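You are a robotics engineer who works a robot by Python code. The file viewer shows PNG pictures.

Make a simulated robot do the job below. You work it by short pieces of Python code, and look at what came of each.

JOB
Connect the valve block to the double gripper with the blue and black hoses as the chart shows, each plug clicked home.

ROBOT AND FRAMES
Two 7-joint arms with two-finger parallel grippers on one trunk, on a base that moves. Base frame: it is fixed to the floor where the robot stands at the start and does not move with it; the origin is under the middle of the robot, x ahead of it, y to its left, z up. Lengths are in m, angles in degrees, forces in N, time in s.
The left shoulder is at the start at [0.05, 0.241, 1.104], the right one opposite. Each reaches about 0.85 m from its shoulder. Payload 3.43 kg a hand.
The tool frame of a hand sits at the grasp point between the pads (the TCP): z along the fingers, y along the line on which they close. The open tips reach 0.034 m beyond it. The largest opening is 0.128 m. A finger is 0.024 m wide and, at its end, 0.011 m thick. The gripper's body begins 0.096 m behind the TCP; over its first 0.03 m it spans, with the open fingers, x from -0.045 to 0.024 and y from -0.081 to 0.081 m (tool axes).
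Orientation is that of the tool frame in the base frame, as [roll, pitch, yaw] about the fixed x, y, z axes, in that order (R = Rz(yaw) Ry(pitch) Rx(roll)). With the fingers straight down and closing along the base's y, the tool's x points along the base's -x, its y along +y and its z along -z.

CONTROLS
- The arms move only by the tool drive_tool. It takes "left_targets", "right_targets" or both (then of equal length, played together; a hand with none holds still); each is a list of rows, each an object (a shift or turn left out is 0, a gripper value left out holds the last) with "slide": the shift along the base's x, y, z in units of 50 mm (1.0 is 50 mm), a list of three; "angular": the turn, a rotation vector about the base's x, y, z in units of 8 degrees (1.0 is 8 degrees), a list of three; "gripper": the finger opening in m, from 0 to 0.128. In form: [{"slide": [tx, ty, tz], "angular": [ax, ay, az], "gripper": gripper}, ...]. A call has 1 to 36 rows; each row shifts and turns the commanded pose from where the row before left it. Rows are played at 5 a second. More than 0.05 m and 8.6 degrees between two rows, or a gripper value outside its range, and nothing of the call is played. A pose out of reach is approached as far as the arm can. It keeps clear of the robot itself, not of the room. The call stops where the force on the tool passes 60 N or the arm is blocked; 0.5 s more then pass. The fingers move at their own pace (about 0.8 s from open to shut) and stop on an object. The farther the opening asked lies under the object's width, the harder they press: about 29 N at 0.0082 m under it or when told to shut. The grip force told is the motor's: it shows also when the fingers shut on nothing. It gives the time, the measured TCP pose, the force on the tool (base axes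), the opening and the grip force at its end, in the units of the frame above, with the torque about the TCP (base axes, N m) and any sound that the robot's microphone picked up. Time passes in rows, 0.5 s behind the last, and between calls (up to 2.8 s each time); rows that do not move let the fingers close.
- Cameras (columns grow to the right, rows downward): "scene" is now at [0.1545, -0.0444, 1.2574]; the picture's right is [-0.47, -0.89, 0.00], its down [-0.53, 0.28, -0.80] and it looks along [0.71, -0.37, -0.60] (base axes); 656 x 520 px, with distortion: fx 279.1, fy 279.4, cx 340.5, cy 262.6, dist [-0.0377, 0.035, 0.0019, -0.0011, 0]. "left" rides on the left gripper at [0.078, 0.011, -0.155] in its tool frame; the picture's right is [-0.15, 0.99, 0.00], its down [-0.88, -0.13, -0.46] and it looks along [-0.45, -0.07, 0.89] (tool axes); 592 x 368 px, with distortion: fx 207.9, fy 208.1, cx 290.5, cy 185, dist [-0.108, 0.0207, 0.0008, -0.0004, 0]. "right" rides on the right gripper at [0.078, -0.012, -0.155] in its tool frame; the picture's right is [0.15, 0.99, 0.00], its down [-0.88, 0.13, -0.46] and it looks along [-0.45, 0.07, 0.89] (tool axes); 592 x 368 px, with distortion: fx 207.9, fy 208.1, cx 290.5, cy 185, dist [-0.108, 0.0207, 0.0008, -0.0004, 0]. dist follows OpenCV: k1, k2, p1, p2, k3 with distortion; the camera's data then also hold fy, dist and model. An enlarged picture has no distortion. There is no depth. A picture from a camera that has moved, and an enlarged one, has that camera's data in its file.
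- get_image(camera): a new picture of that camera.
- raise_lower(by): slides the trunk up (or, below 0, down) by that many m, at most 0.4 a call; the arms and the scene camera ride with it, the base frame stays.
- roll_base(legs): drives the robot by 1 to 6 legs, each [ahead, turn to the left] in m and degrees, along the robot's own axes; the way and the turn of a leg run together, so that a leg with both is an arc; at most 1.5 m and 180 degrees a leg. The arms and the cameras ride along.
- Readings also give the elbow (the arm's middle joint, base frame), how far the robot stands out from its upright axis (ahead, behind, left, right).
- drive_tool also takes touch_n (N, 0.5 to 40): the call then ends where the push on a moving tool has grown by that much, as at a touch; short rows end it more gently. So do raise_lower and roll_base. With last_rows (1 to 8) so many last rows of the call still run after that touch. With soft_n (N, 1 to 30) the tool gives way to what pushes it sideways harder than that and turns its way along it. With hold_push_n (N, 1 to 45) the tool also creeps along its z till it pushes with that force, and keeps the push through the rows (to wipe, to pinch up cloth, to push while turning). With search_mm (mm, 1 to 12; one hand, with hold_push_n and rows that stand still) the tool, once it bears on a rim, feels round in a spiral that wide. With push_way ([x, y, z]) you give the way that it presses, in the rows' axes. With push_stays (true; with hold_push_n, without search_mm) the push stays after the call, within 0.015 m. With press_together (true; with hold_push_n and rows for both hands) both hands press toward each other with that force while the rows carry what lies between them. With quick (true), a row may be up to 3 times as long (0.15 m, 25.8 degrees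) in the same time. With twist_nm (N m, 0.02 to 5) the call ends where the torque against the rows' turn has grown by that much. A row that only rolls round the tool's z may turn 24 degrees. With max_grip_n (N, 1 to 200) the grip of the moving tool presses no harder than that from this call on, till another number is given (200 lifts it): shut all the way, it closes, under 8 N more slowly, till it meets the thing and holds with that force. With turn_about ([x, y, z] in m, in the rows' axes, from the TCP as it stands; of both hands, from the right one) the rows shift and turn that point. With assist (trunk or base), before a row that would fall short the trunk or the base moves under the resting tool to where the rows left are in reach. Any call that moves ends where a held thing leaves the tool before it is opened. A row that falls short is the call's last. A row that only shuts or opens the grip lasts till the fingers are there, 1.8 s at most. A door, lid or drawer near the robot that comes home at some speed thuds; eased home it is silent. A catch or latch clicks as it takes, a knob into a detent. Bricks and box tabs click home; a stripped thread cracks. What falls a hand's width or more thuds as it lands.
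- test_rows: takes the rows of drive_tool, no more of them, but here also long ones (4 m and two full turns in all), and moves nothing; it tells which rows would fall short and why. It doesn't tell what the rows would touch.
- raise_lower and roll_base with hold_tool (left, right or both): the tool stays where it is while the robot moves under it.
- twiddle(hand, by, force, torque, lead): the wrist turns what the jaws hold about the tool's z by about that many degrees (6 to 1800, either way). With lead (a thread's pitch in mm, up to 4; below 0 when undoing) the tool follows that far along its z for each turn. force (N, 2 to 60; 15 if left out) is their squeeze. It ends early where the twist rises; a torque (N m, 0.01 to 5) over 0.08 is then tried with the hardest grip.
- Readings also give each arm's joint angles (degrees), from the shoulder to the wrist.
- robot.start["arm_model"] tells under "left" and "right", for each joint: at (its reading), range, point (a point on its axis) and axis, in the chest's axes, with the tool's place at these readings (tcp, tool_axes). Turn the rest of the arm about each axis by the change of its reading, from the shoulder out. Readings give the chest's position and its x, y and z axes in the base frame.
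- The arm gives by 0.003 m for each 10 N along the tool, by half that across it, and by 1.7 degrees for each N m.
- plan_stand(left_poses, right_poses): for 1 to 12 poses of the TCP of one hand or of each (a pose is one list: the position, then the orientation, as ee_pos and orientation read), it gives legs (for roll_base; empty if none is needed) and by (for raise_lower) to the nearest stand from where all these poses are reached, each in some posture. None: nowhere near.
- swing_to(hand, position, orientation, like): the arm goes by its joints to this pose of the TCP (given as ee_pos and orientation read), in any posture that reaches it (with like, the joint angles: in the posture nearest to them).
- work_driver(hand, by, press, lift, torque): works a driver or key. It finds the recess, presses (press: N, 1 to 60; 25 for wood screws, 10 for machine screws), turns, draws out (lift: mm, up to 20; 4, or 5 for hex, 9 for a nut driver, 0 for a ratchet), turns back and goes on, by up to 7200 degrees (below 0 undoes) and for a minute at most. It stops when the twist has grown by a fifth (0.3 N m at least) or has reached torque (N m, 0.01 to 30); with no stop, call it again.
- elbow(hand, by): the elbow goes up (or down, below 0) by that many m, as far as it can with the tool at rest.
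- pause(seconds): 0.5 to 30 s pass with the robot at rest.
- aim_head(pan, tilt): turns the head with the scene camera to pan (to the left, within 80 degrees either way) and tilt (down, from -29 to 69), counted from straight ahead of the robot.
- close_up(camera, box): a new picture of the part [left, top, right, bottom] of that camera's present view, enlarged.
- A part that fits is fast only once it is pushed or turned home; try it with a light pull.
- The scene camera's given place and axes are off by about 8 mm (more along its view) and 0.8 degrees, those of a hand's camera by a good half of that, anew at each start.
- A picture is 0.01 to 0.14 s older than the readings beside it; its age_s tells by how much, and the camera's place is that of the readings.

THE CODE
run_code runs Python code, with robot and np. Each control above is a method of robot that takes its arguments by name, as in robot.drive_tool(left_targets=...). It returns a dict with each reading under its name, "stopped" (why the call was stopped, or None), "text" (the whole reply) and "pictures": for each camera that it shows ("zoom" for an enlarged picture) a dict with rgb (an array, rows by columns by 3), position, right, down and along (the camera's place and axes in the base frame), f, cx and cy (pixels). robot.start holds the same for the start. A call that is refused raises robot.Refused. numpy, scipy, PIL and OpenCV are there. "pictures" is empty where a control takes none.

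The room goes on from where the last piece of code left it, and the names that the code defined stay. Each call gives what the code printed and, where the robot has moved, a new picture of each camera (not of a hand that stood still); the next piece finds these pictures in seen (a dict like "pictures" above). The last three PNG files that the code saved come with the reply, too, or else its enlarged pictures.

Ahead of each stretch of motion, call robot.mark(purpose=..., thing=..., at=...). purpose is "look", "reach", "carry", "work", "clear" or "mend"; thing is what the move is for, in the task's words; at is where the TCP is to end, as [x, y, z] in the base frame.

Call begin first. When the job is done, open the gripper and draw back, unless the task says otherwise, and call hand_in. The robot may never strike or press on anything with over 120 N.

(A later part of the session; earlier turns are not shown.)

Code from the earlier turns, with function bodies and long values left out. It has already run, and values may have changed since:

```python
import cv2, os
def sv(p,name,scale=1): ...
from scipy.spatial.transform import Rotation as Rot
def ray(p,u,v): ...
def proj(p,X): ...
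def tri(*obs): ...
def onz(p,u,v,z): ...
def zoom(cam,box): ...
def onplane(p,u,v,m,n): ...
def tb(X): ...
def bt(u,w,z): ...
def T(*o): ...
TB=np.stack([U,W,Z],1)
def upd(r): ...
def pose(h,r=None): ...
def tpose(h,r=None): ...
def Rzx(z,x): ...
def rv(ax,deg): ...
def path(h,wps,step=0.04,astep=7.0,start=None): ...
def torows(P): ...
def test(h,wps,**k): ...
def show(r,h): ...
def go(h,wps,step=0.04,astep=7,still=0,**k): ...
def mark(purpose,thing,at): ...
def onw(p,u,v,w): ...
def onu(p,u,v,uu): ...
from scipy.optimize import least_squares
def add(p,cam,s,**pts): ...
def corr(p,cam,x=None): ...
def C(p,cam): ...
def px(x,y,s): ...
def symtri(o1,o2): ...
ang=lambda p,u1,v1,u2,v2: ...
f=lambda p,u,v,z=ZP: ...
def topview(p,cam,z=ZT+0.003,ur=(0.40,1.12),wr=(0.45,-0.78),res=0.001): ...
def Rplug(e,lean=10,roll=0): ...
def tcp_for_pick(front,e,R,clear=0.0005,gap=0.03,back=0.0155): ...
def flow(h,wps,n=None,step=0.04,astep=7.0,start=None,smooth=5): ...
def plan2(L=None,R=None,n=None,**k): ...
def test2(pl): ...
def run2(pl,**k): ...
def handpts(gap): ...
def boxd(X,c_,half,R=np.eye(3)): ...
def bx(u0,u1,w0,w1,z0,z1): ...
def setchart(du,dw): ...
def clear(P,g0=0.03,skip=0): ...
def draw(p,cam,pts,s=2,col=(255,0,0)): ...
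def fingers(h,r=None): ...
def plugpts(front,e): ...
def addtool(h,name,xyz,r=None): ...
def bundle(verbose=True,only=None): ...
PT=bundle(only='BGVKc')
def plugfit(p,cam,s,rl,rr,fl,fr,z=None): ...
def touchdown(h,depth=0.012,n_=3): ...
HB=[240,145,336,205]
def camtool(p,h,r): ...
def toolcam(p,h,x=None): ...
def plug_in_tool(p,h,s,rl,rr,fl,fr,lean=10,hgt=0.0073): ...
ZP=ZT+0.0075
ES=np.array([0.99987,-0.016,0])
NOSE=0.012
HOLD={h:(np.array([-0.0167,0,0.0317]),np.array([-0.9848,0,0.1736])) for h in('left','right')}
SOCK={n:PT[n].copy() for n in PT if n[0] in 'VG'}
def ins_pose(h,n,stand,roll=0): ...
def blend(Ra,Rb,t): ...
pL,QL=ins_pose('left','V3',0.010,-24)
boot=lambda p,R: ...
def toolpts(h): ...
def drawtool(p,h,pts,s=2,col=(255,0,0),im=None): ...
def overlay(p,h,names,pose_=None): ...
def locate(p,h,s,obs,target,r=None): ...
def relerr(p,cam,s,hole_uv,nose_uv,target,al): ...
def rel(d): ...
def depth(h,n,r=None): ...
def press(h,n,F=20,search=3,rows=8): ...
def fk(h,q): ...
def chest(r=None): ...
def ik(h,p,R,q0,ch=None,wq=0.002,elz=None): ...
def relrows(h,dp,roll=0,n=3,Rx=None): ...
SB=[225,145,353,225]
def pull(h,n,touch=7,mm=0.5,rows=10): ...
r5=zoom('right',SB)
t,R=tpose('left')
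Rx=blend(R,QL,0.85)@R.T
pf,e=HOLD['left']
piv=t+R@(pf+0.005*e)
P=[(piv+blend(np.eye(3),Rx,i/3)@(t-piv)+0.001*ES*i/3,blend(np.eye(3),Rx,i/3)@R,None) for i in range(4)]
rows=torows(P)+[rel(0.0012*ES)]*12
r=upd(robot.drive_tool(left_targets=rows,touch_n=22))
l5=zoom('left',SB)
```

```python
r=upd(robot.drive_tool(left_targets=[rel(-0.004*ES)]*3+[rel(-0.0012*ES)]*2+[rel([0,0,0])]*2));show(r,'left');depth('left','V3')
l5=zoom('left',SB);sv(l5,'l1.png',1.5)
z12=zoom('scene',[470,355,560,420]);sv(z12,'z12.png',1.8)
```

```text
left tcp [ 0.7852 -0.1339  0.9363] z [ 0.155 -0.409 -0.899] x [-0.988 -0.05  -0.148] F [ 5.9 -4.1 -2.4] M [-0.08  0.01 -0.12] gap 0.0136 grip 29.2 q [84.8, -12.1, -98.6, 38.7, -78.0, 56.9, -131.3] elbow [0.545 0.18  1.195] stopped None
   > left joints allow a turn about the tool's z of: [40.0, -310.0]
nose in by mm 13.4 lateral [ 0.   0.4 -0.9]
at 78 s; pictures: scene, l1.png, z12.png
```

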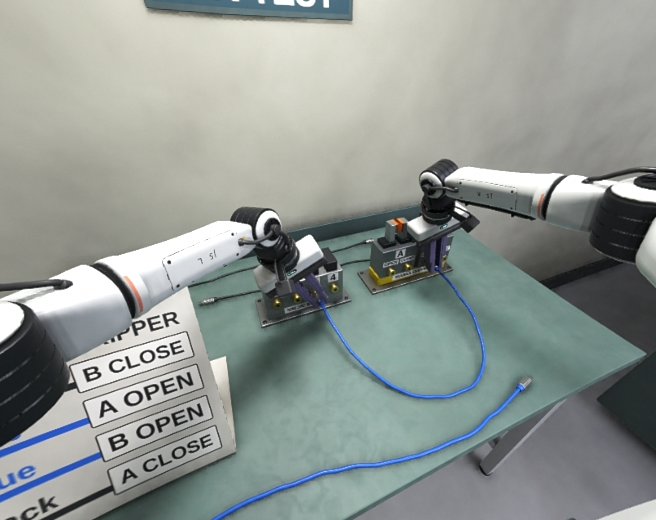

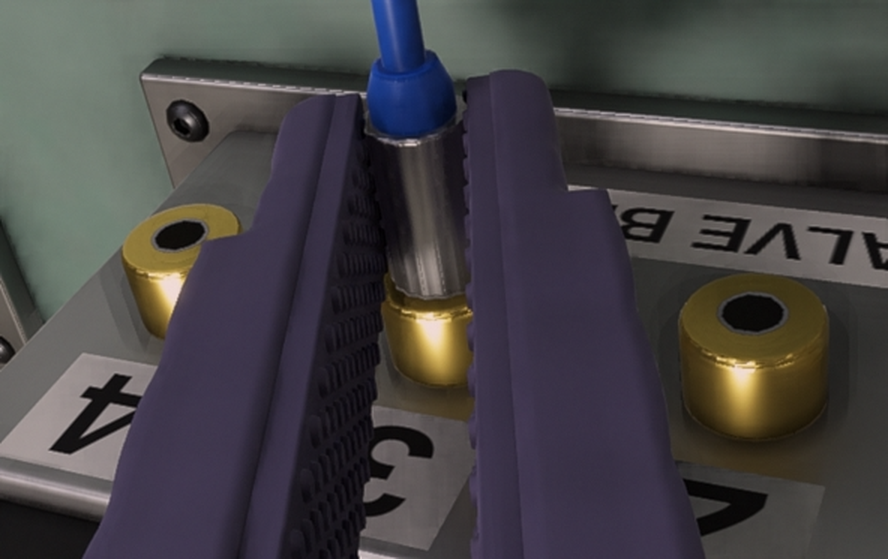

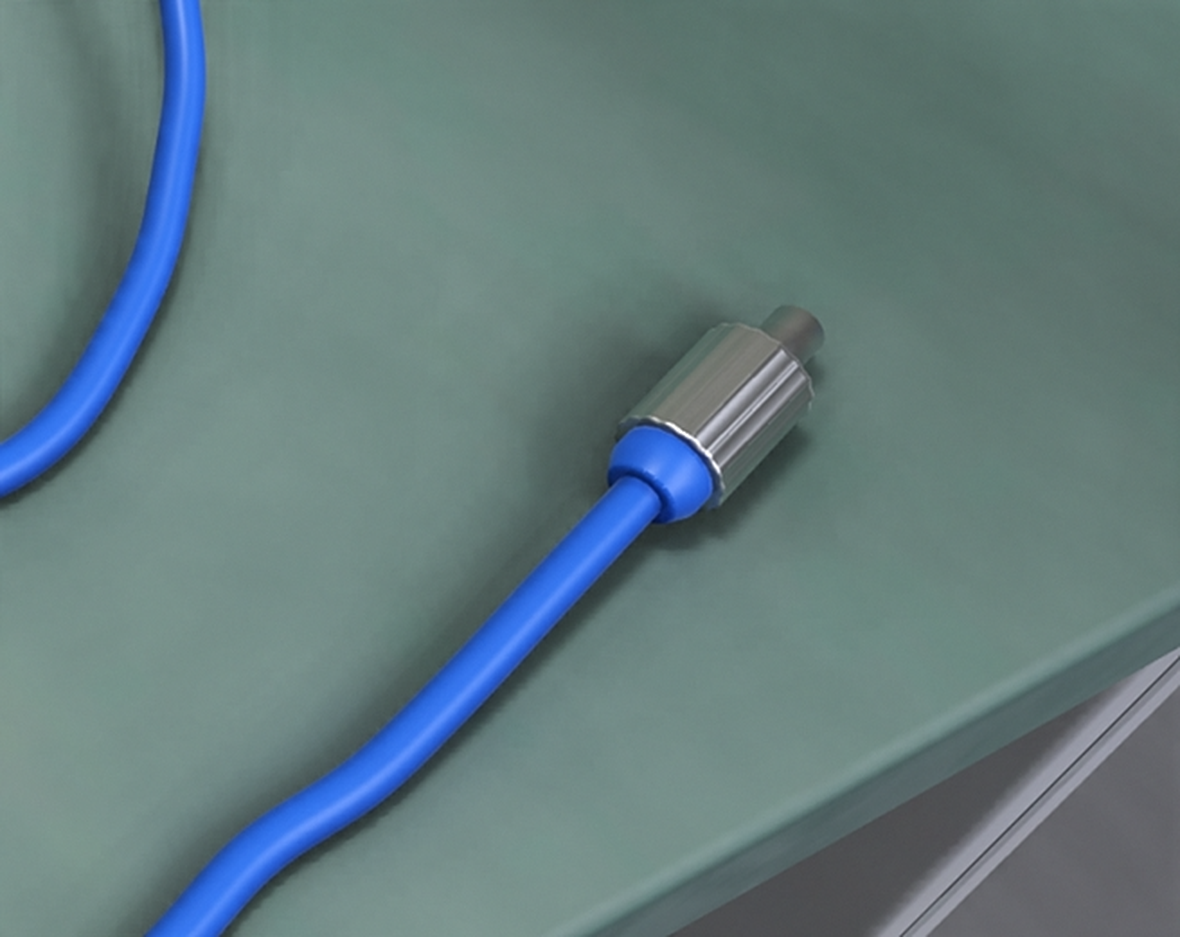

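```python
fR,eR=plugfit(z12,'scene',1.8,(620,432),(722,495),(715,328),(815,385),ZP)
fL=np.array([0.4985,0.3008,ZP]);eL=np.array([0.0,1,0])
RL=Rplug(eL);RR=Rplug(eR);gL=tcp_for_pick(fL,eL,RL,clear=0);gR=tcp_for_pick(fR,eR,RR,clear=0);print(gL,gR)
tl,Rl_=tpose('left');tr,Rr_=tpose('right')
Lw=[(tl-0.05*Rl_[:,2]-0.01*ES,Rl_,0.028),((0.68,-0.09,1.02),blend(Rl_,RL,0.15),0.03),((0.52,0.04,1.02),blend(Rl_,RL,0.75),0.03),((0.497,0.24,0.99),RL,0.03),(gL-0.04*RL[:,2],RL,0.03)]
Rw=[(tr-0.05*Rr_[:,2]-0.01*ES,Rr_,0.028),((0.68,-0.44,1.02),blend(Rr_,RR,0.25),0.03),((0.5,-0.44,0.99),RR,0.03),(gR-0.04*RR[:,2],RR,0.03)]
pl=plan2(Lw,Rw);test2(pl);clear(flow('left',Lw,n=50));clear(flow('right',Rw,n=50))
```

```text
front [ 0.4726 -0.4631  0.8582] e [ 0.2187 -0.9758  0.    ] len 0.0281 dia 0.0138
[0.4985 0.2794 0.8863] [ 0.468  -0.4423  0.8863]
20 rows: every row is in reach
{'valve': (0.0173, 0), 'table': (0.0394, 50), 'chart': (0.0365, 8)}
{'grip': (0.0183, 0), 'jaws': (0.01, 0), 'table': (0.0394, 50)}
at 78 s; pictures: scene
```

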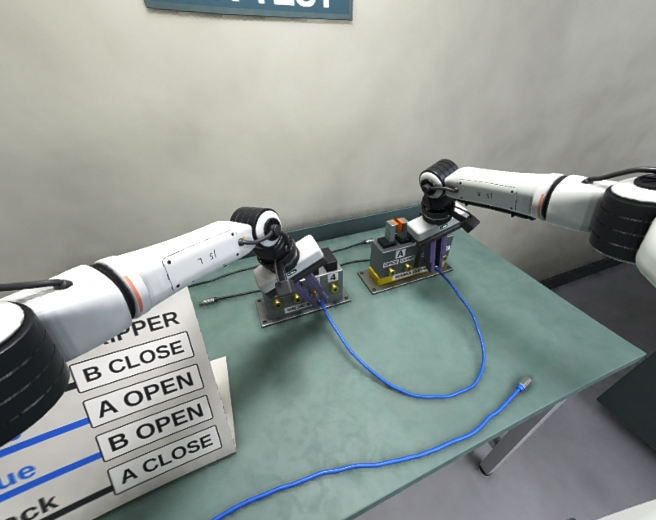

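```python
mark('clear','blue hose',tl-0.05*Rl_[:,2])
r=upd(robot.drive_tool(left_targets=[dict(rel(0.002*ES),gripper=0.028),{'gripper':0.028}],right_targets=[dict(rel(0.001*ES),gripper=0.028),{'gripper':0.028}]))
mark('reach','blue hose',gL)
r=run2(plan2(Lw,Rw))
PB=[240,125,336,185]
l1=zoom('left',PB);r1=zoom('right',PB)
sv(draw(l1,'left',plugpts(fL,eL)),'l1.png');sv(draw(r1,'right',plugpts(fR,eR)),'r1.png')
```

```text
left tcp [0.4963 0.2722 0.9242] z [-0.005  0.177 -0.984] x [-0.003 -0.984 -0.177] F [-0.   0.4 -0.6] M [0.01 0.02 0.01] gap 0.0293 grip 0.1 q [107.8, 52.5, -126.5, 137.0, -100.0, 77.3, -6.9] elbow [0.445 0.503 1.274] stopped None
   > left joints allow a turn about the tool's z of: [160.0, -180.0]
   > right joints allow a turn about the tool's z of: [240.0, -100.0]
right tcp [ 0.4679 -0.4341  0.9262] z [ 0.036 -0.165 -0.986] x [-0.218  0.961 -0.168] F [ 0.1 -0.2 -0.4] M [0.01 0.   0.03] gap 0.0296 grip 0.1 q [93.6, 103.7, -108.0, 132.1, -110.0, 82.9, -72.0] elbow [ 0.196 -0.52   1.215] stopped None
   > left joints allow a turn about the tool's z of: [160.0, -180.0]
   > right joints allow a turn about the tool's z of: [240.0, -100.0]
at 83 s; pictures: scene, right, left, l1.png, r1.png
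```

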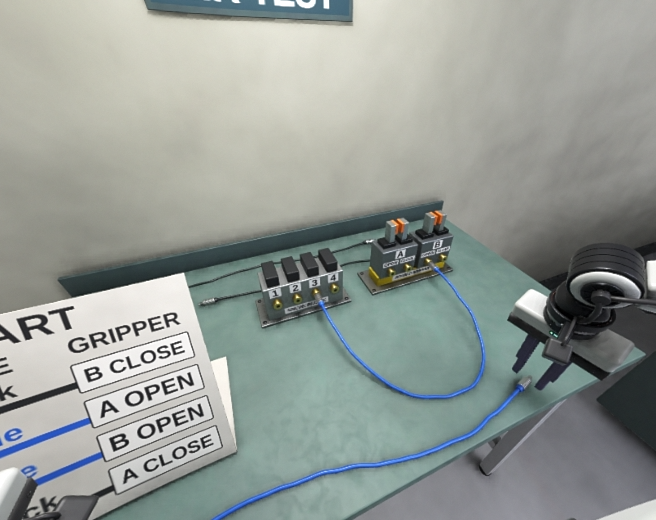

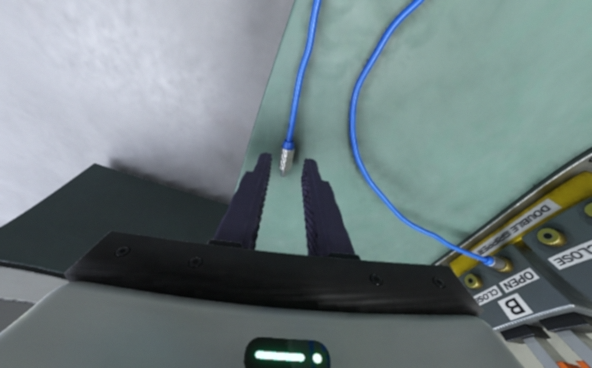

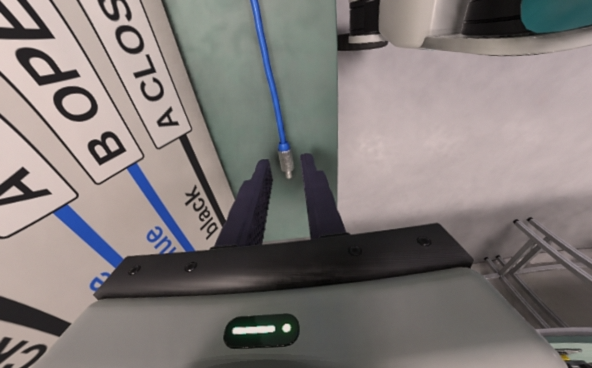

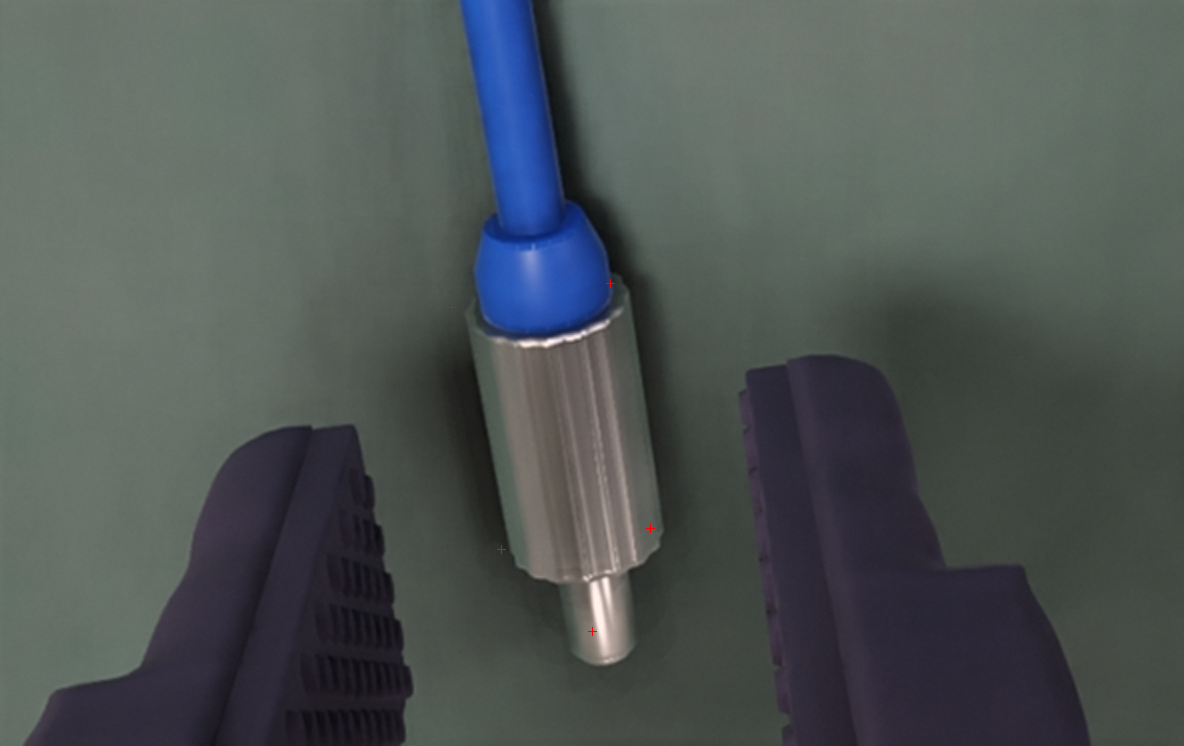

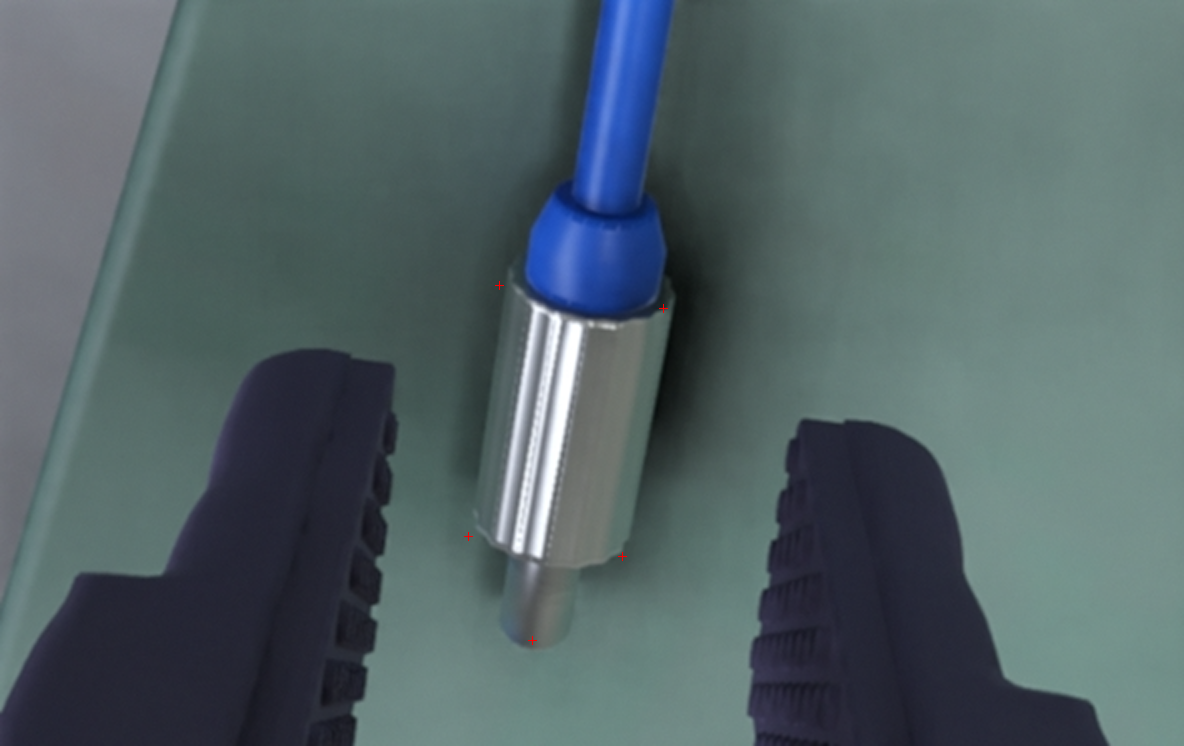

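```python
def worldcam(p,h,r=None):
    q=toolcam(p,h);t,R=pose(h,r)
    q['position']=t+R@q['position']
    for k_ in('right','down','along'): q[k_]=R@q[k_]
    return q
def plugrel(p,h,s,rl,rr,fl,fr):
    q=worldcam(p,h);P=[tb(onz(q,*px(*uv,s),ZP)) for uv in(rl,rr,fl,fr)]
    rear=(P[0]+P[1])/2;front=(P[2]+P[3])/2;e=(front-rear);L_=np.linalg.norm(e);e/=L_
    front=(front+rear)/2+0.013*e
    print(h,'front',front,'e',e,'len',round(L_,4),'dia',round(np.linalg.norm(P[0]-P[1]),4));return front,e
fL,eL=plugrel(l1,'left',2,(467,313),(628,287),(509,556),(663,535));fR,eR=plugrel(r1,'right',2,(508,272),(675,298),(474,514),(631,540))
RL=Rplug(eL);RR=Rplug(eR);gL=tcp_for_pick(fL,eL,RL,clear=0);gR=tcp_for_pick(fR,eR,RR,clear=0);print(gL,gR)
mark('reach','blue hose',gL)
r=run2(plan2([(gL+[0,0,0.003],RL)],[(gR+[0,0,0.003],RR)],step=0.015))
r=touchdown('left',0.008);mark('reach','blue hose',gR);r=touchdown('right',0.008)
l2=zoom('left',HB);r2=zoom('right',HB)
sv(drawtool(l2,'left',toolpts('left')),'l1.png');sv(drawtool(r2,'right',toolpts('right')),'r1.png')
```

```text
left front [0.4976 0.2997 0.8582] e [0.0207 0.9998 0.    ] len 0.0267 dia 0.0148
right front [ 0.4728 -0.461   0.8582] e [ 0.2077 -0.9782  0.    ] len 0.0255 dia 0.0149
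[0.4972 0.2783 0.8863] [ 0.4684 -0.4401  0.8863]
left tcp [0.4976 0.2781 0.8904] z [ 0.008  0.179 -0.984] x [-0.022 -0.984 -0.179] F [-0.5 -1.   0.1] M [ 0.01 -0.03 -0.01] gap 0.0293 grip 0.1 q [100.5, 53.2, -126.2, 135.1, -107.5, 76.3, -7.4] elbow [0.447 0.505 1.25 ] stopped None
   > left joints allow a turn about the tool's z of: [170.0, -180.0]
   > right joints allow a turn about the tool's z of: [240.0, -100.0]
right tcp [ 0.4678 -0.4406  0.8901] z [ 0.039 -0.169 -0.985] x [-0.201  0.964 -0.174] F [ 0.1 -1.  -0.3] M [ 0.01  0.03 -0.01] gap 0.0296 grip 0.0 q [89.8, 102.0, -112.4, 129.2, -114.7, 75.8, -69.8] elbow [ 0.201 -0.523  1.214] stopped None
   > left joints allow a turn about the tool's z of: [170.0, -180.0]
   > right joints allow a turn about the tool's z of: [240.0, -100.0]
left tcp [0.4984 0.2773 0.8857] z [ 0.008  0.179 -0.984] x [-0.022 -0.984 -0.179] F [ 0.6  0.1 -0.1] M [-0.02 -0.01 -0.03] gap 0.0293 grip 0.1 q [99.7, 53.0, -126.4, 134.7, -108.3, 75.9, -7.1] elbow [0.451 0.503 1.244] stopped stopped in row 7 (left hand): the force on the tool changed by as much as was asked; the commanded pose now lies on the row's line, as far along as the tool got
   > left joints allow a turn about the tool's z of: [170.0, -180.0]
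   > stopped in row 7 (left hand): the force on the tool changed by as much as was asked; the commanded pose now lies on the row's line, as far along as the tool got
lowest 0.85
right tcp [ 0.4664 -0.4418  0.8857] z [ 0.039 -0.169 -0.985] x [-0.201  0.964 -0.174] F [-0.5 -0.8  0.2] M [0.01 0.02 0.03] gap 0.0296 grip 0.0 q [89.2, 101.7, -112.8, 128.9, -115.2, 74.9, -69.4] elbow [ 0.202 -0.523  1.219] stopped stopped in row 8 (right hand): the force on the tool changed by as much as was asked; the commanded pose now lies on the row's line, as far along as the tool got
   > right joints allow a turn about the tool's z of: [240.0, -100.0]
   > stopped in row 8 (right hand): the force on the tool changed by as much as was asked; the commanded pose now lies on the row's line, as far along as the tool got
lowest 0.85
at 89 s; pictures: scene, right, left, l1.png, r1.png
```

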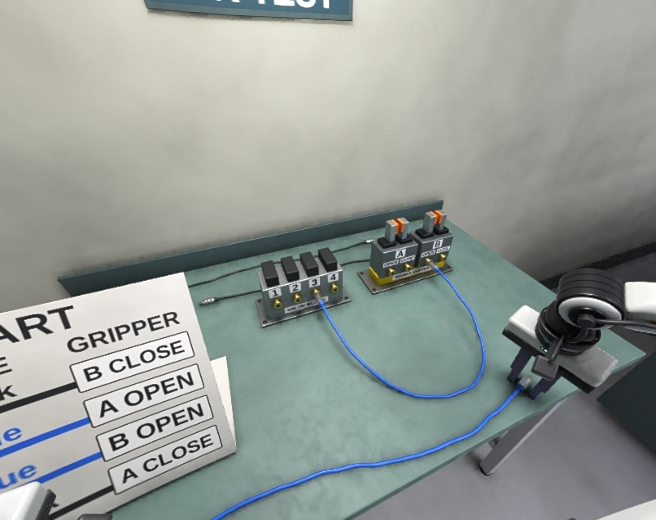

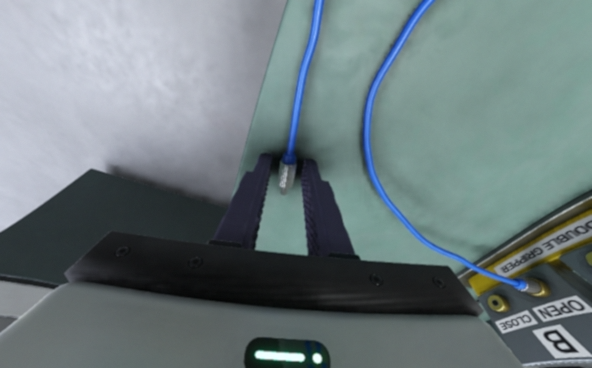

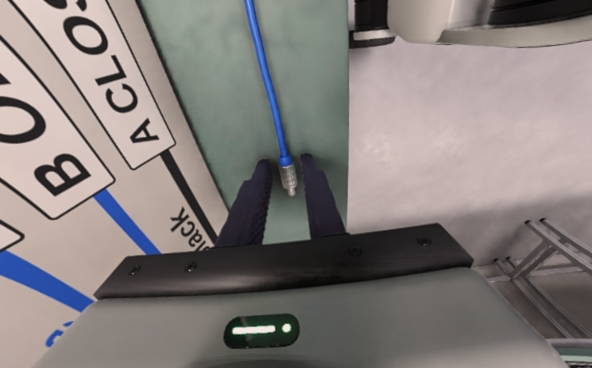

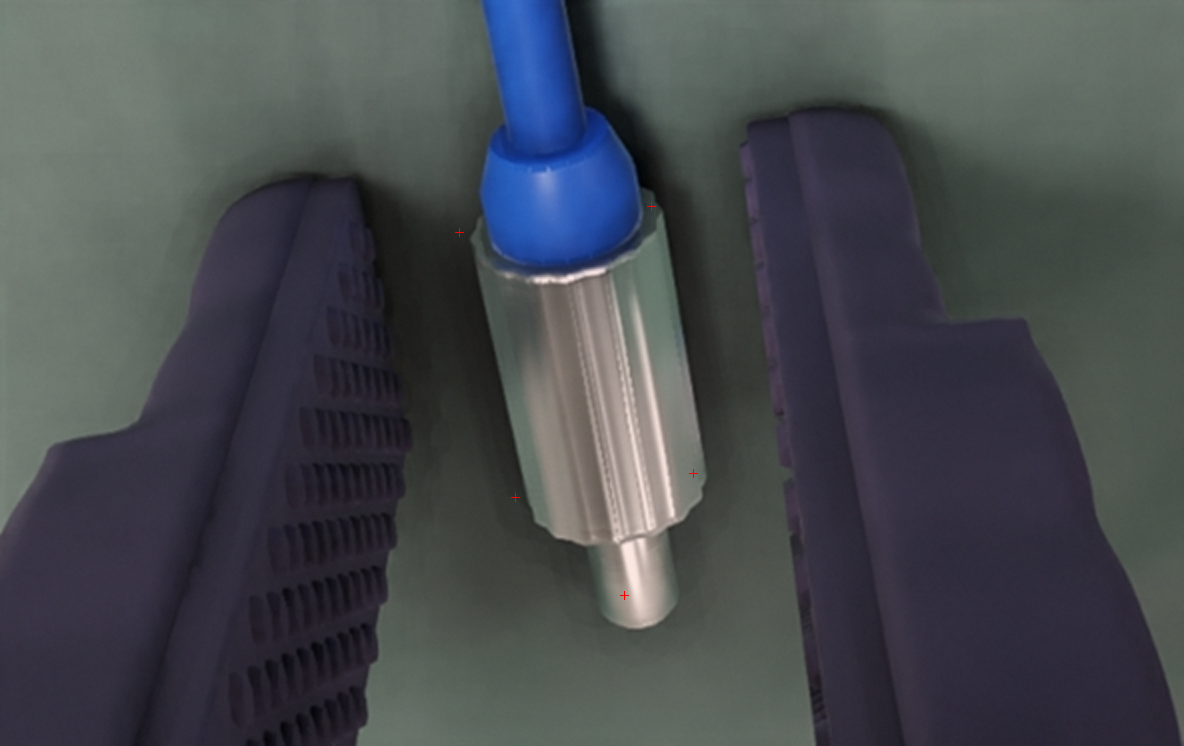

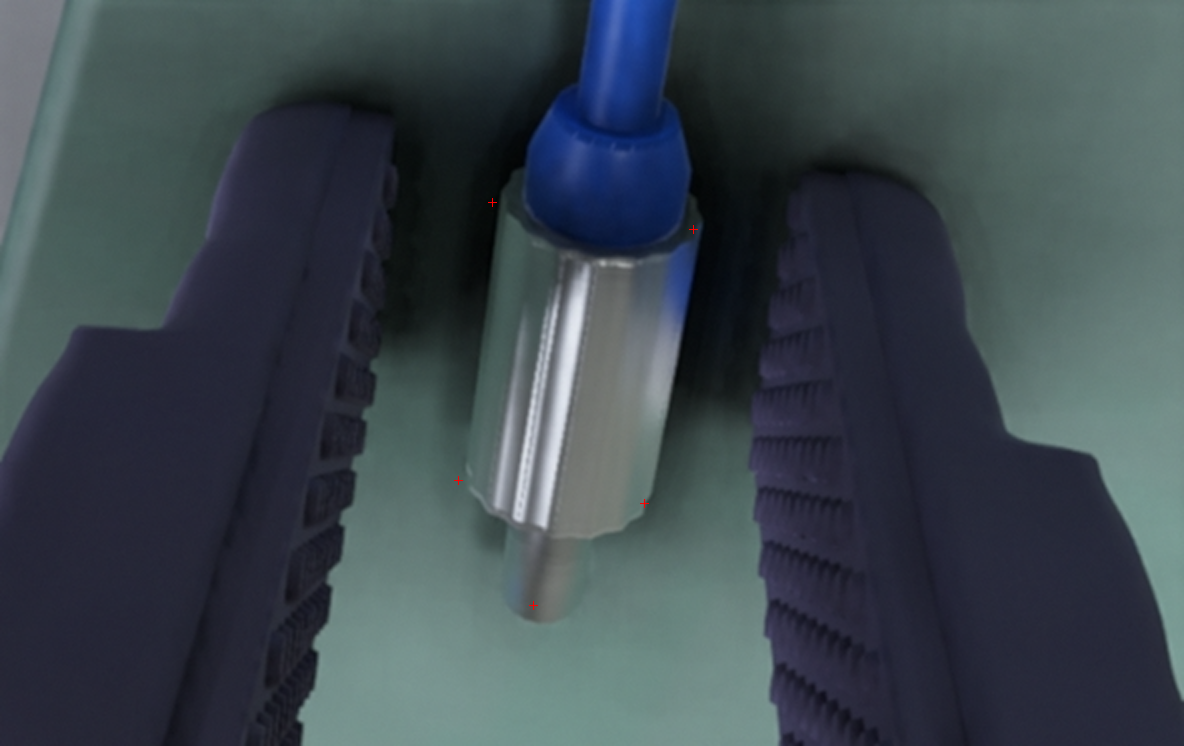

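```python
r=upd(robot.drive_tool(left_targets=[{'gripper':0.0}],right_targets=[{'gripper':0.0}]));show(r,'left');show(r,'right')
HOLD['left']=(np.array([-0.0175,0,0.0318]),HOLD['left'][1]);HOLD['right']=(np.array([-0.0162,0,0.0316]),HOLD['right'][1])
pL,QL=ins_pose('left','V2',0.007,-22);pR,QR=ins_pose('right','G1',0.007,-6);print(pL,pR)
Lw=[((0.50,0.245,0.985),RL),((0.515,0.0,1.0),blend(RL,QL,0.2)),((0.67,-0.095,0.975),blend(RL,QL,0.85)),(pL-0.025*ES,QL),(pL,QL)]
Rw=[((0.476,-0.45,0.985),RR),((0.54,-0.67,1.0),blend(RR,QR,0.05)),((0.68,-0.53,1.0),blend(RR,QR,0.55)),(pR-0.03*ES+[0,0,0.012],QR),(pR,QR)]
pl=plan2(Lw,Rw,step=0.033,astep=6);t=test2(pl);n=len(pl['left_targets'])
FL=flow('left',Lw,n=n,step=0.033,astep=6);FR=flow('right',Rw,n=n,step=0.033,astep=6);clear(FL,0.015,2);clear(FR,0.015,2)
print([round(float(np.linalg.norm(boot(*a_[:2])-boot(*b_[:2]))),3) for a_,b_ in zip(FL,FR)])
clear([ins_pose('left','V2',-0.016,-22)+(0.03,)])
print(ik('right',*ins_pose('right','G1',-0.025,-6),[88,55,-97,58,-87,72,-160],elz=1.21),ik('left',*ins_pose('left','V2',-0.025,-22),[85,-12,-98,38,-78,57,-131],elz=1.2))
```

```text
left tcp [0.4984 0.2773 0.8858] z [ 0.008  0.179 -0.984] x [-0.022 -0.984 -0.179] F [ 0.4 -1.3  0.6] M [0.04 0.   0.01] gap 0.0136 grip 29.3 q [99.7, 53.0, -126.4, 134.8, -108.3, 75.9, -7.1] elbow [0.447 0.505 1.246] stopped None
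   > left joints allow a turn about the tool's z of: [170.0, -180.0]
   > right joints allow a turn about the tool's z of: [240.0, -100.0]
right tcp [ 0.4663 -0.4418  0.8857] z [ 0.039 -0.169 -0.985] x [-0.201  0.964 -0.174] F [ 0.1  0.  -0.5] M [-0.02  0.03 -0.02] gap 0.0134 grip 29.4 q [89.2, 101.7, -112.8, 128.9, -115.2, 74.9, -69.4] elbow [ 0.202 -0.523  1.219] stopped None
   > left joints allow a turn about the tool's z of: [170.0, -180.0]
   > right joints allow a turn about the tool's z of: [240.0, -100.0]
[ 0.7644 -0.0892  0.9372] [ 0.7613 -0.3469  0.9392]
25 rows: every row is in reach
{'valve': (0.0378, 25), 'table': (0.0367, 2), 'chart': (0.0301, 25)}
{'grip': (0.0357, 25), 'jaws': (0.0418, 25), 'table': (0.0369, 2)}
[0.696, 0.693, 0.687, 0.679, 0.674, 0.671, 0.668, 0.666, 0.664, 0.661, 0.659, 0.643, 0.606, 0.577, 0.548, 0.519, 0.491, 0.462, 0.427, 0.389, 0.351, 0.315, 0.286, 0.261, 0.251, 0.25]
{'valve': (0.0147, 0), 'table': (0.0438, 0), 'chart': (0.0366, 0)}
(array([  87.,   47.,  -95.,   71., -100.,   76., -153.]), 0.0, array([ 0.474, -0.428,  1.21 ])) (array([  86.,   -6., -100.,   45.,  -79.,   58., -131.]), 0.0, array([0.554, 0.215, 1.2  ]))
at 89 s; pictures: scene, right, left
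```

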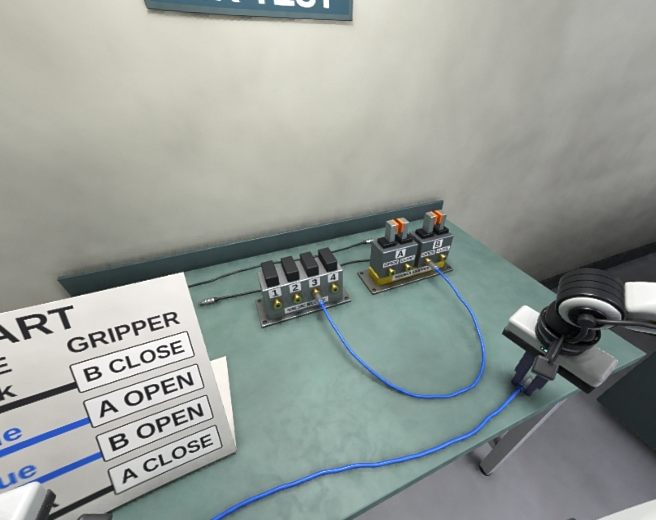

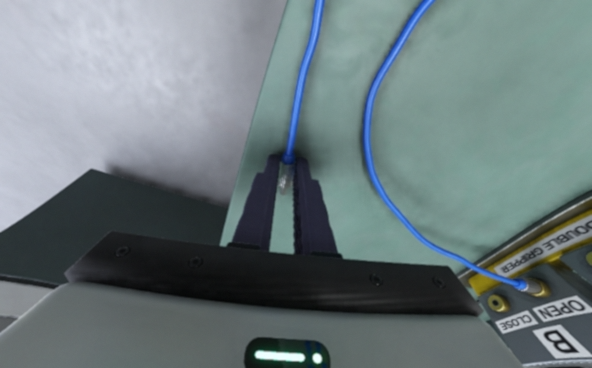

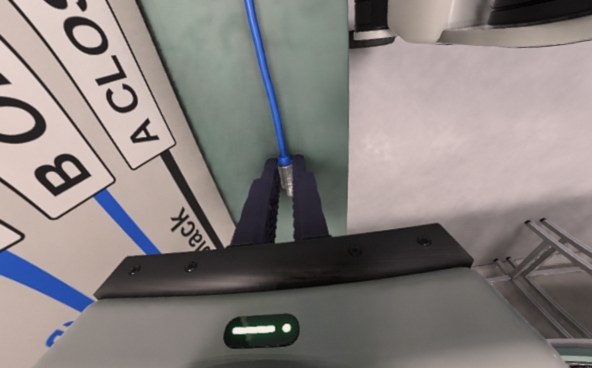

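```python
pL,QL=ins_pose('left','V2',0.007,-18)
Lw=[((0.50,0.245,0.985),RL),((0.515,0.0,1.0),blend(RL,QL,0.2)),((0.67,-0.105,0.98),blend(RL,QL,0.85)),(pL-0.025*ES,QL),(pL,QL)]
pl=plan2(Lw,Rw,step=0.033,astep=6)
print(ik('left',*ins_pose('left','V2',-0.025,-18),[85,-12,-98,38,-78,57,-131],elz=1.2))
mark('carry','blue hose',pL)
r=run2(pl)
l4=zoom('left',SB);r4=zoom('right',SB);l4b=zoom('left',[90,140,186,200])
sv(overlay(l4,'left',['V1','V2','V3']),'l1.png');sv(overlay(r4,'right',['G1','G2']),'r1.png');sv(l4b,'l4b.png',2)
```

```text
(array([  86.,   -9.,  -99.,   40.,  -82.,   62., -131.]), 0.0, array([0.55 , 0.196, 1.2  ]))
left tcp [ 0.7634 -0.0901  0.9378] z [ 0.171 -0.302 -0.938] x [-0.985 -0.04  -0.167] F [-0.9  0.5 -0.4] M [ 0.04 -0.02 -0.02] gap 0.0136 grip 28.8 q [86.8, -3.7, -99.4, 55.8, -87.0, 60.2, -119.7] elbow [0.555 0.226 1.202] stopped None
   > left joints allow a turn about the tool's z of: [50.0, -290.0]
   > right joints allow a turn about the tool's z of: [320.0, -20.0]
right tcp [ 0.7623 -0.3466  0.9399] z [ 0.176 -0.107 -0.979] x [-0.984  0.003 -0.177] F [ 0.9 -0.9  0.4] M [0.01 0.   0.01] gap 0.0134 grip 29.2 q [89.4, 51.9, -99.3, 81.5, -99.5, 74.7, -147.7] elbow [ 0.453 -0.446  1.22 ] stopped None
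   > left joints allow a turn about the tool's z of: [50.0, -290.0]
   > right joints allow a turn about the tool's z of: [320.0, -20.0]
at 95 s; pictures: scene, right, left, l1.png, r1.png, l4b.png
```

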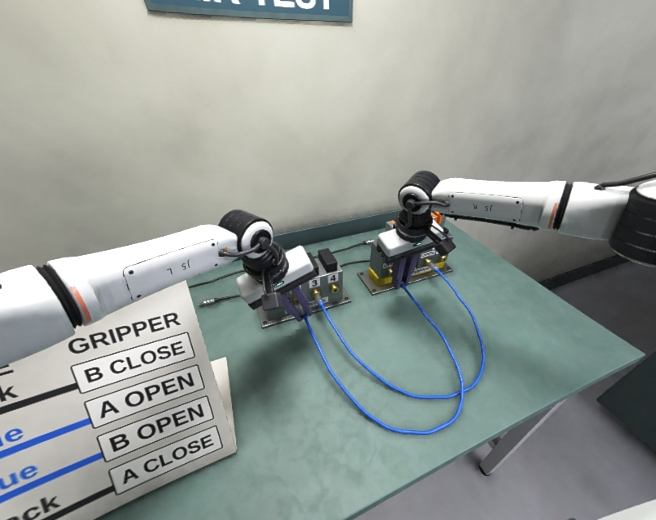

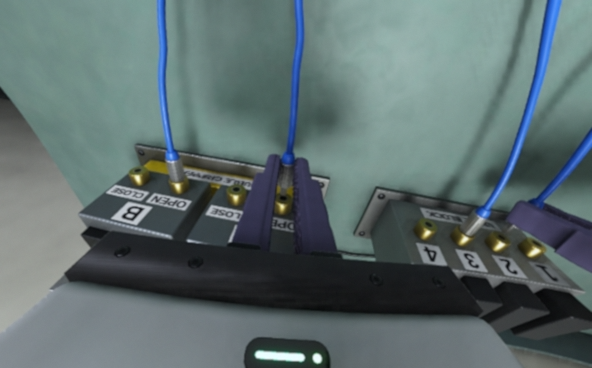

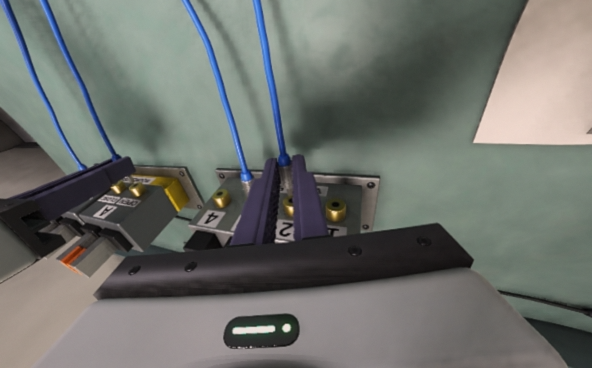

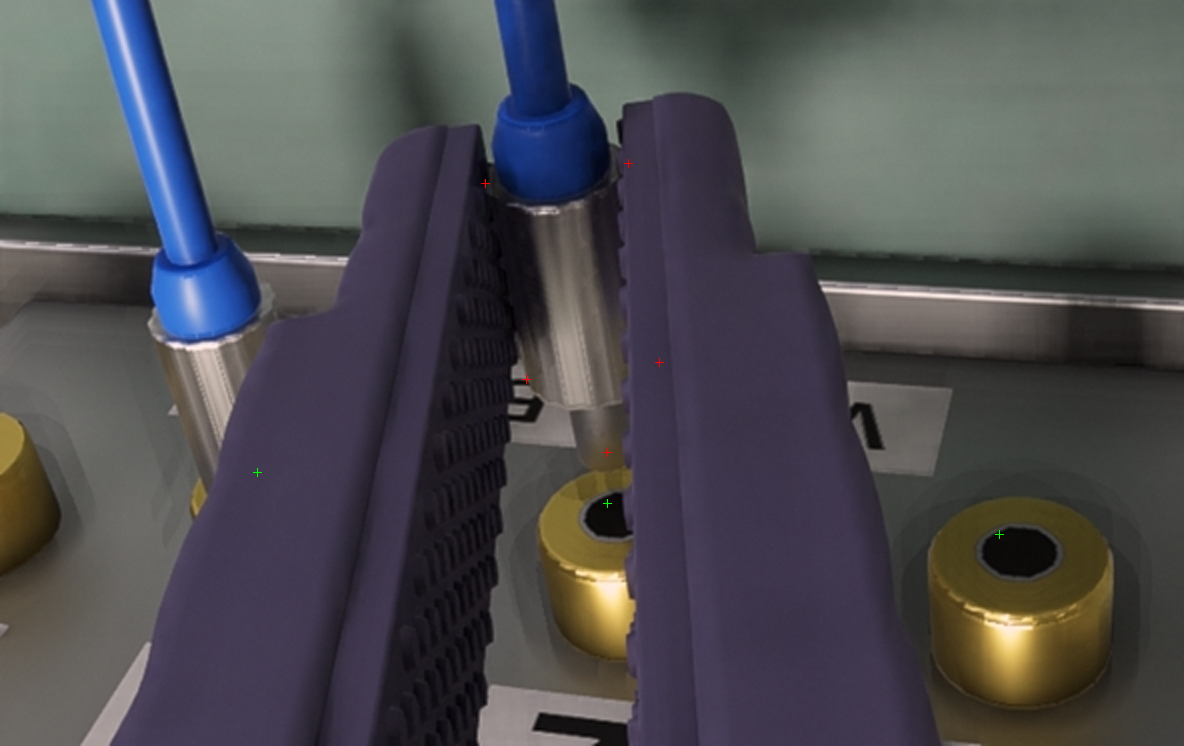

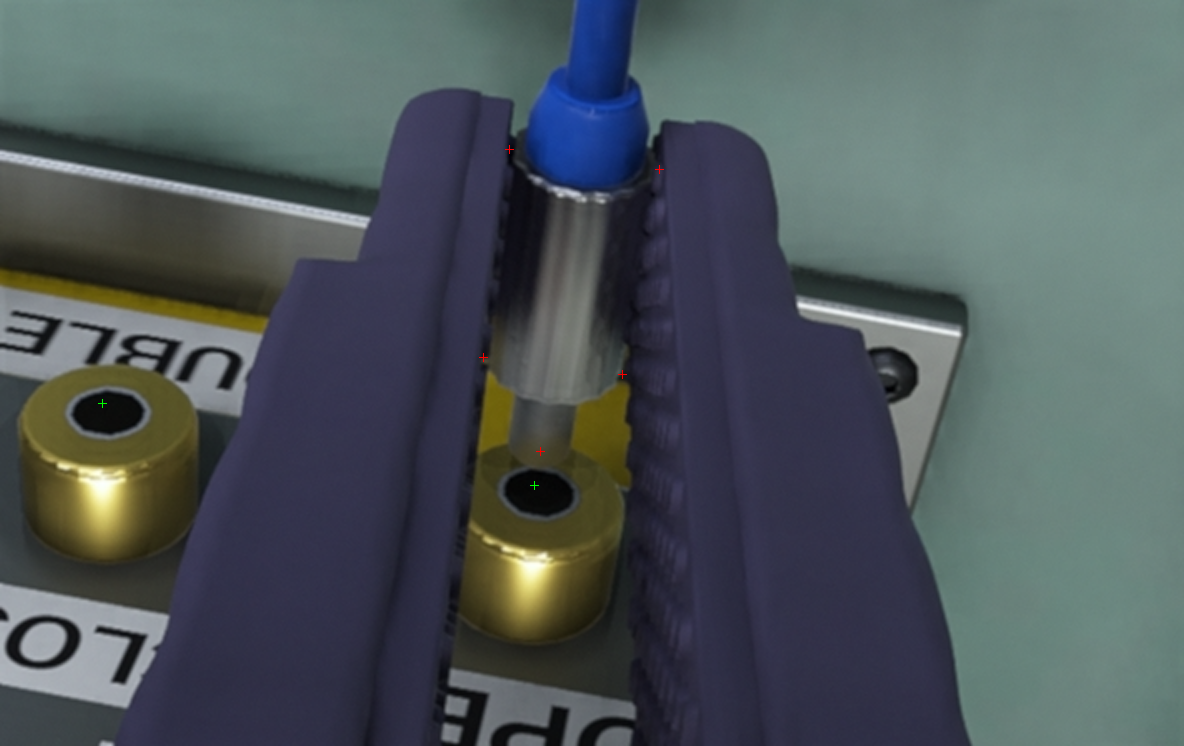

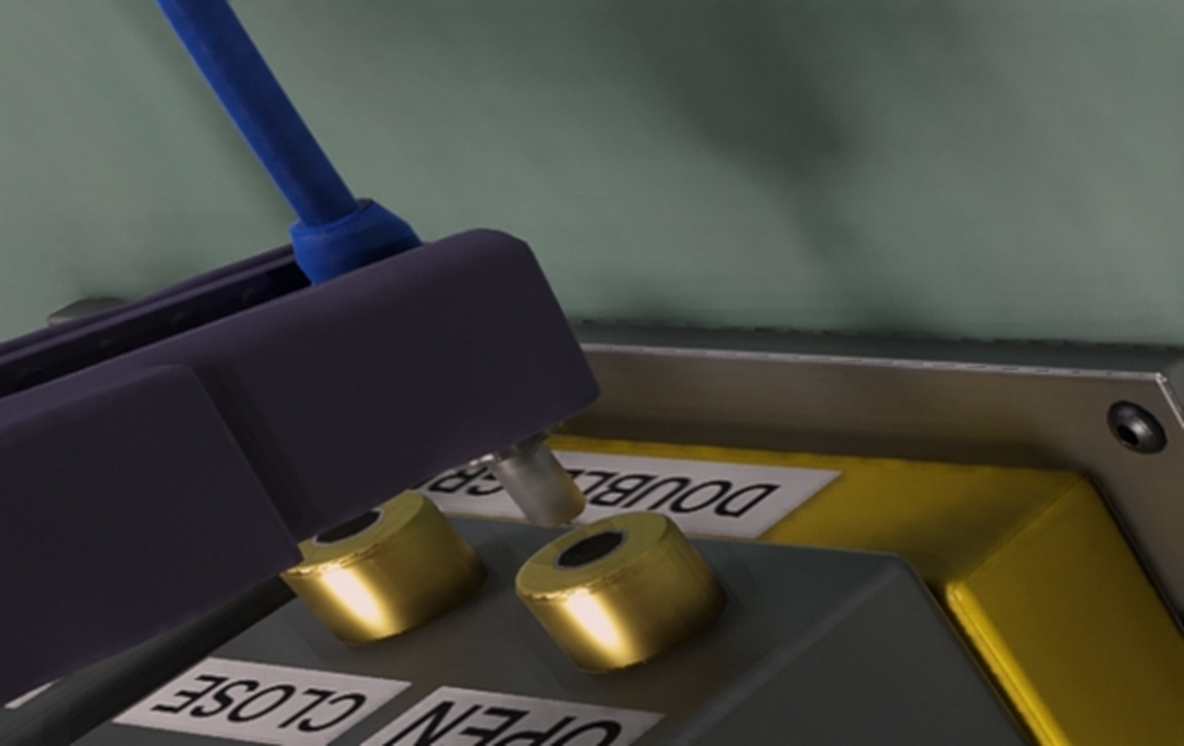

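```python
def blob(p,uv,rad,screw=False):
    g=cv2.GaussianBlur(p['rgb'].astype('f4').max(2),(0,0),0.8);x0,y0=int(uv[0]),int(uv[1]);H,W_=g.shape
    yy,xx=np.mgrid[:H,:W_];win=(xx-uv[0])**2+(yy-uv[1])**2<(rad*1.9)**2
    lo=np.percentile(g[win],4);hi=np.percentile(g[win],70)
    m=((g<lo+(0.55 if screw else 0.45)*(hi-lo))&win).astype('u1')
    n,lab,st,ce=cv2.connectedComponentsWithStats(m)
    if n<2: return None
    sc=[st[i,4]*np.exp(-np.sum((ce[i]-uv)**2)/(2*(0.8*rad)**2)) for i in range(1,n)];i=1+int(np.argmax(sc))
    hull=cv2.convexHull(np.argwhere(lab==i)[:,::-1].astype('i4'));M=cv2.moments(hull)
    return np.array([M['m10']/M['m00'],M['m01']/M['m00']]) if M['m00']>0 else None
def autoobs(h,names):
    full=robot.get_image(camera=h)['pictures'][h];WP={**PT,**SOCK};out=[];tiles=[]
    for n in names:
        X=TB@WP[n];u_,v_=proj(worldcam(full,h),X)
        if not(8<u_<584 and 8<v_<360): continue
        l_=int(np.clip(u_-48,0,592-96));t_=int(np.clip(v_-30,0,368-60))
        p=zoom(h,[l_,t_,l_+96,t_+60]);q=worldcam(p,h);uv=proj(q,X);rad=q['f']*0.0036/((X-q['position'])@q['along'])
        c_=blob(p,uv,rad,screw=n[0] in'vg')
        if c_ is None: continue
        out.append((n,p,c_))
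        im=cv2.resize(np.ascontiguousarray(p['rgb']),None,fx=2,fy=2,interpolation=cv2.INTER_CUBIC);cc=((c_+.5)*2-.5).round().astype(int)
        cv2.drawMarker(im,tuple(int(v) for v in cc),(255,0,0),cv2.MARKER_CROSS,9,1);im=np.pad(im,((80,80),(80,80),(0,0)))
        tiles.append(im[cc[1]:cc[1]+160,cc[0]:cc[0]+160])
    return out,np.hstack(tiles)
def locate2(h,obs,target,extra=()):
    t0,R0_=tpose(h);WP={**PT,**SOCK};ob=[(n,toolcam(p,h),np.array(c_)) for n,p,c_ in list(obs)+list(extra)]
    def res(x):
        R=Rot.from_rotvec(x[3:]).as_matrix()@R0_;t=t0+x[:3]
        e=[(proj(q,R.T@(WP[n]-t))-c_)/q['f']*1280/(1.0 if n[0] in'VG' else 2.0) for n,q,c_ in ob]
        return np.concatenate(e+[x[:3]/0.0012,x[3:]/np.radians(0.15)])
    so=least_squares(res,np.zeros(6),x_scale=1e-3,loss='soft_l1',f_scale=2);x=so.x;R=Rot.from_rotvec(x[3:]).as_matrix()@R0_;t=t0+x[:3]
    pf,e=HOLD[h];nose=t+R@(pf+NOSE*e);d=SOCK[target]-nose;al=d@ES;lat=d-al*ES
    print(h,'pose fix mm',(x[:3]*1000).round(2),'res',so.fun[:2*len(ob)].round(1),'| along',round(al*1000,1),'lateral mm',(lat*1000).round(2),'axis',(R@e).round(4))
    return al,lat
oL,tl_=autoobs('left',['V1','V4','vFL','vFR','gFL']);oR,tr_=autoobs('right',['G1','G2','G4','V4','vFR','gFR'])
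sv(tl_,'t1.png');sv(tr_,'t2.png')
aL=locate2('left',oL,'V2',[('V2',l4,px(621,514,2))]);aR=locate2('right',oR,'G1')
q=C(l4b,'left');print((onw(q,*px(590,548,2),-0.3505)-onw(q,*px(556,510,2),-0.3510))*1000)
```

```text
left pose fix mm [ 0.04 -2.28 -2.06] res [-0.8 -1.9  1.3  0.3  0.5  0.4 -0.9  0.1 -0.8 -0.4  0.   1.1] | along 7.8 lateral mm [0.02 1.16 2.14] axis [ 0.9999 -0.0127  0.001 ]
right pose fix mm [-0.75 -0.62 -0.38] res [-0.1  0.6 -0.2 -0.   0.5 -0.8 -0.1 -0.2  0.5  0.1 -1.   0.5] | along 6.6 lateral mm [ 0.01  0.54 -0.52] axis [ 0.9997 -0.0243  0.0046]
[ 6.7002  0.5    -0.1352]
at 95 s; pictures: t1.png, t2.png
```

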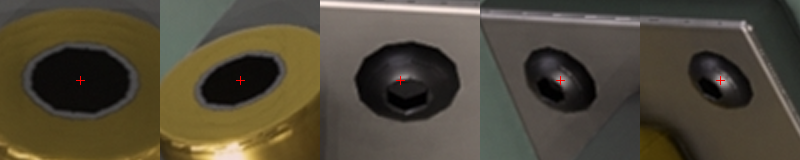

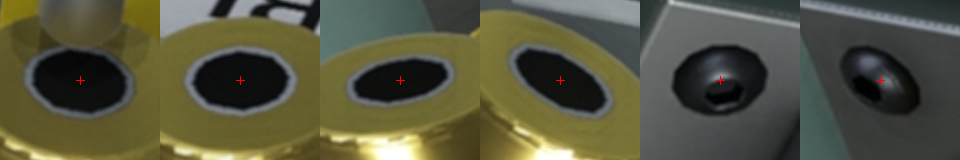

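```python
r4b=zoom('right',[465,190,561,260])
t,R=tpose('left');pf,e=HOLD['left'];nose=t+R@(pf+NOSE*e)
sv(draw(r4b,'right',[SOCK['V2'],nose,SOCK['V2']-0.0078*ES]),'r4b.png')
```

```text
at 95 s; pictures: r4b.png
```

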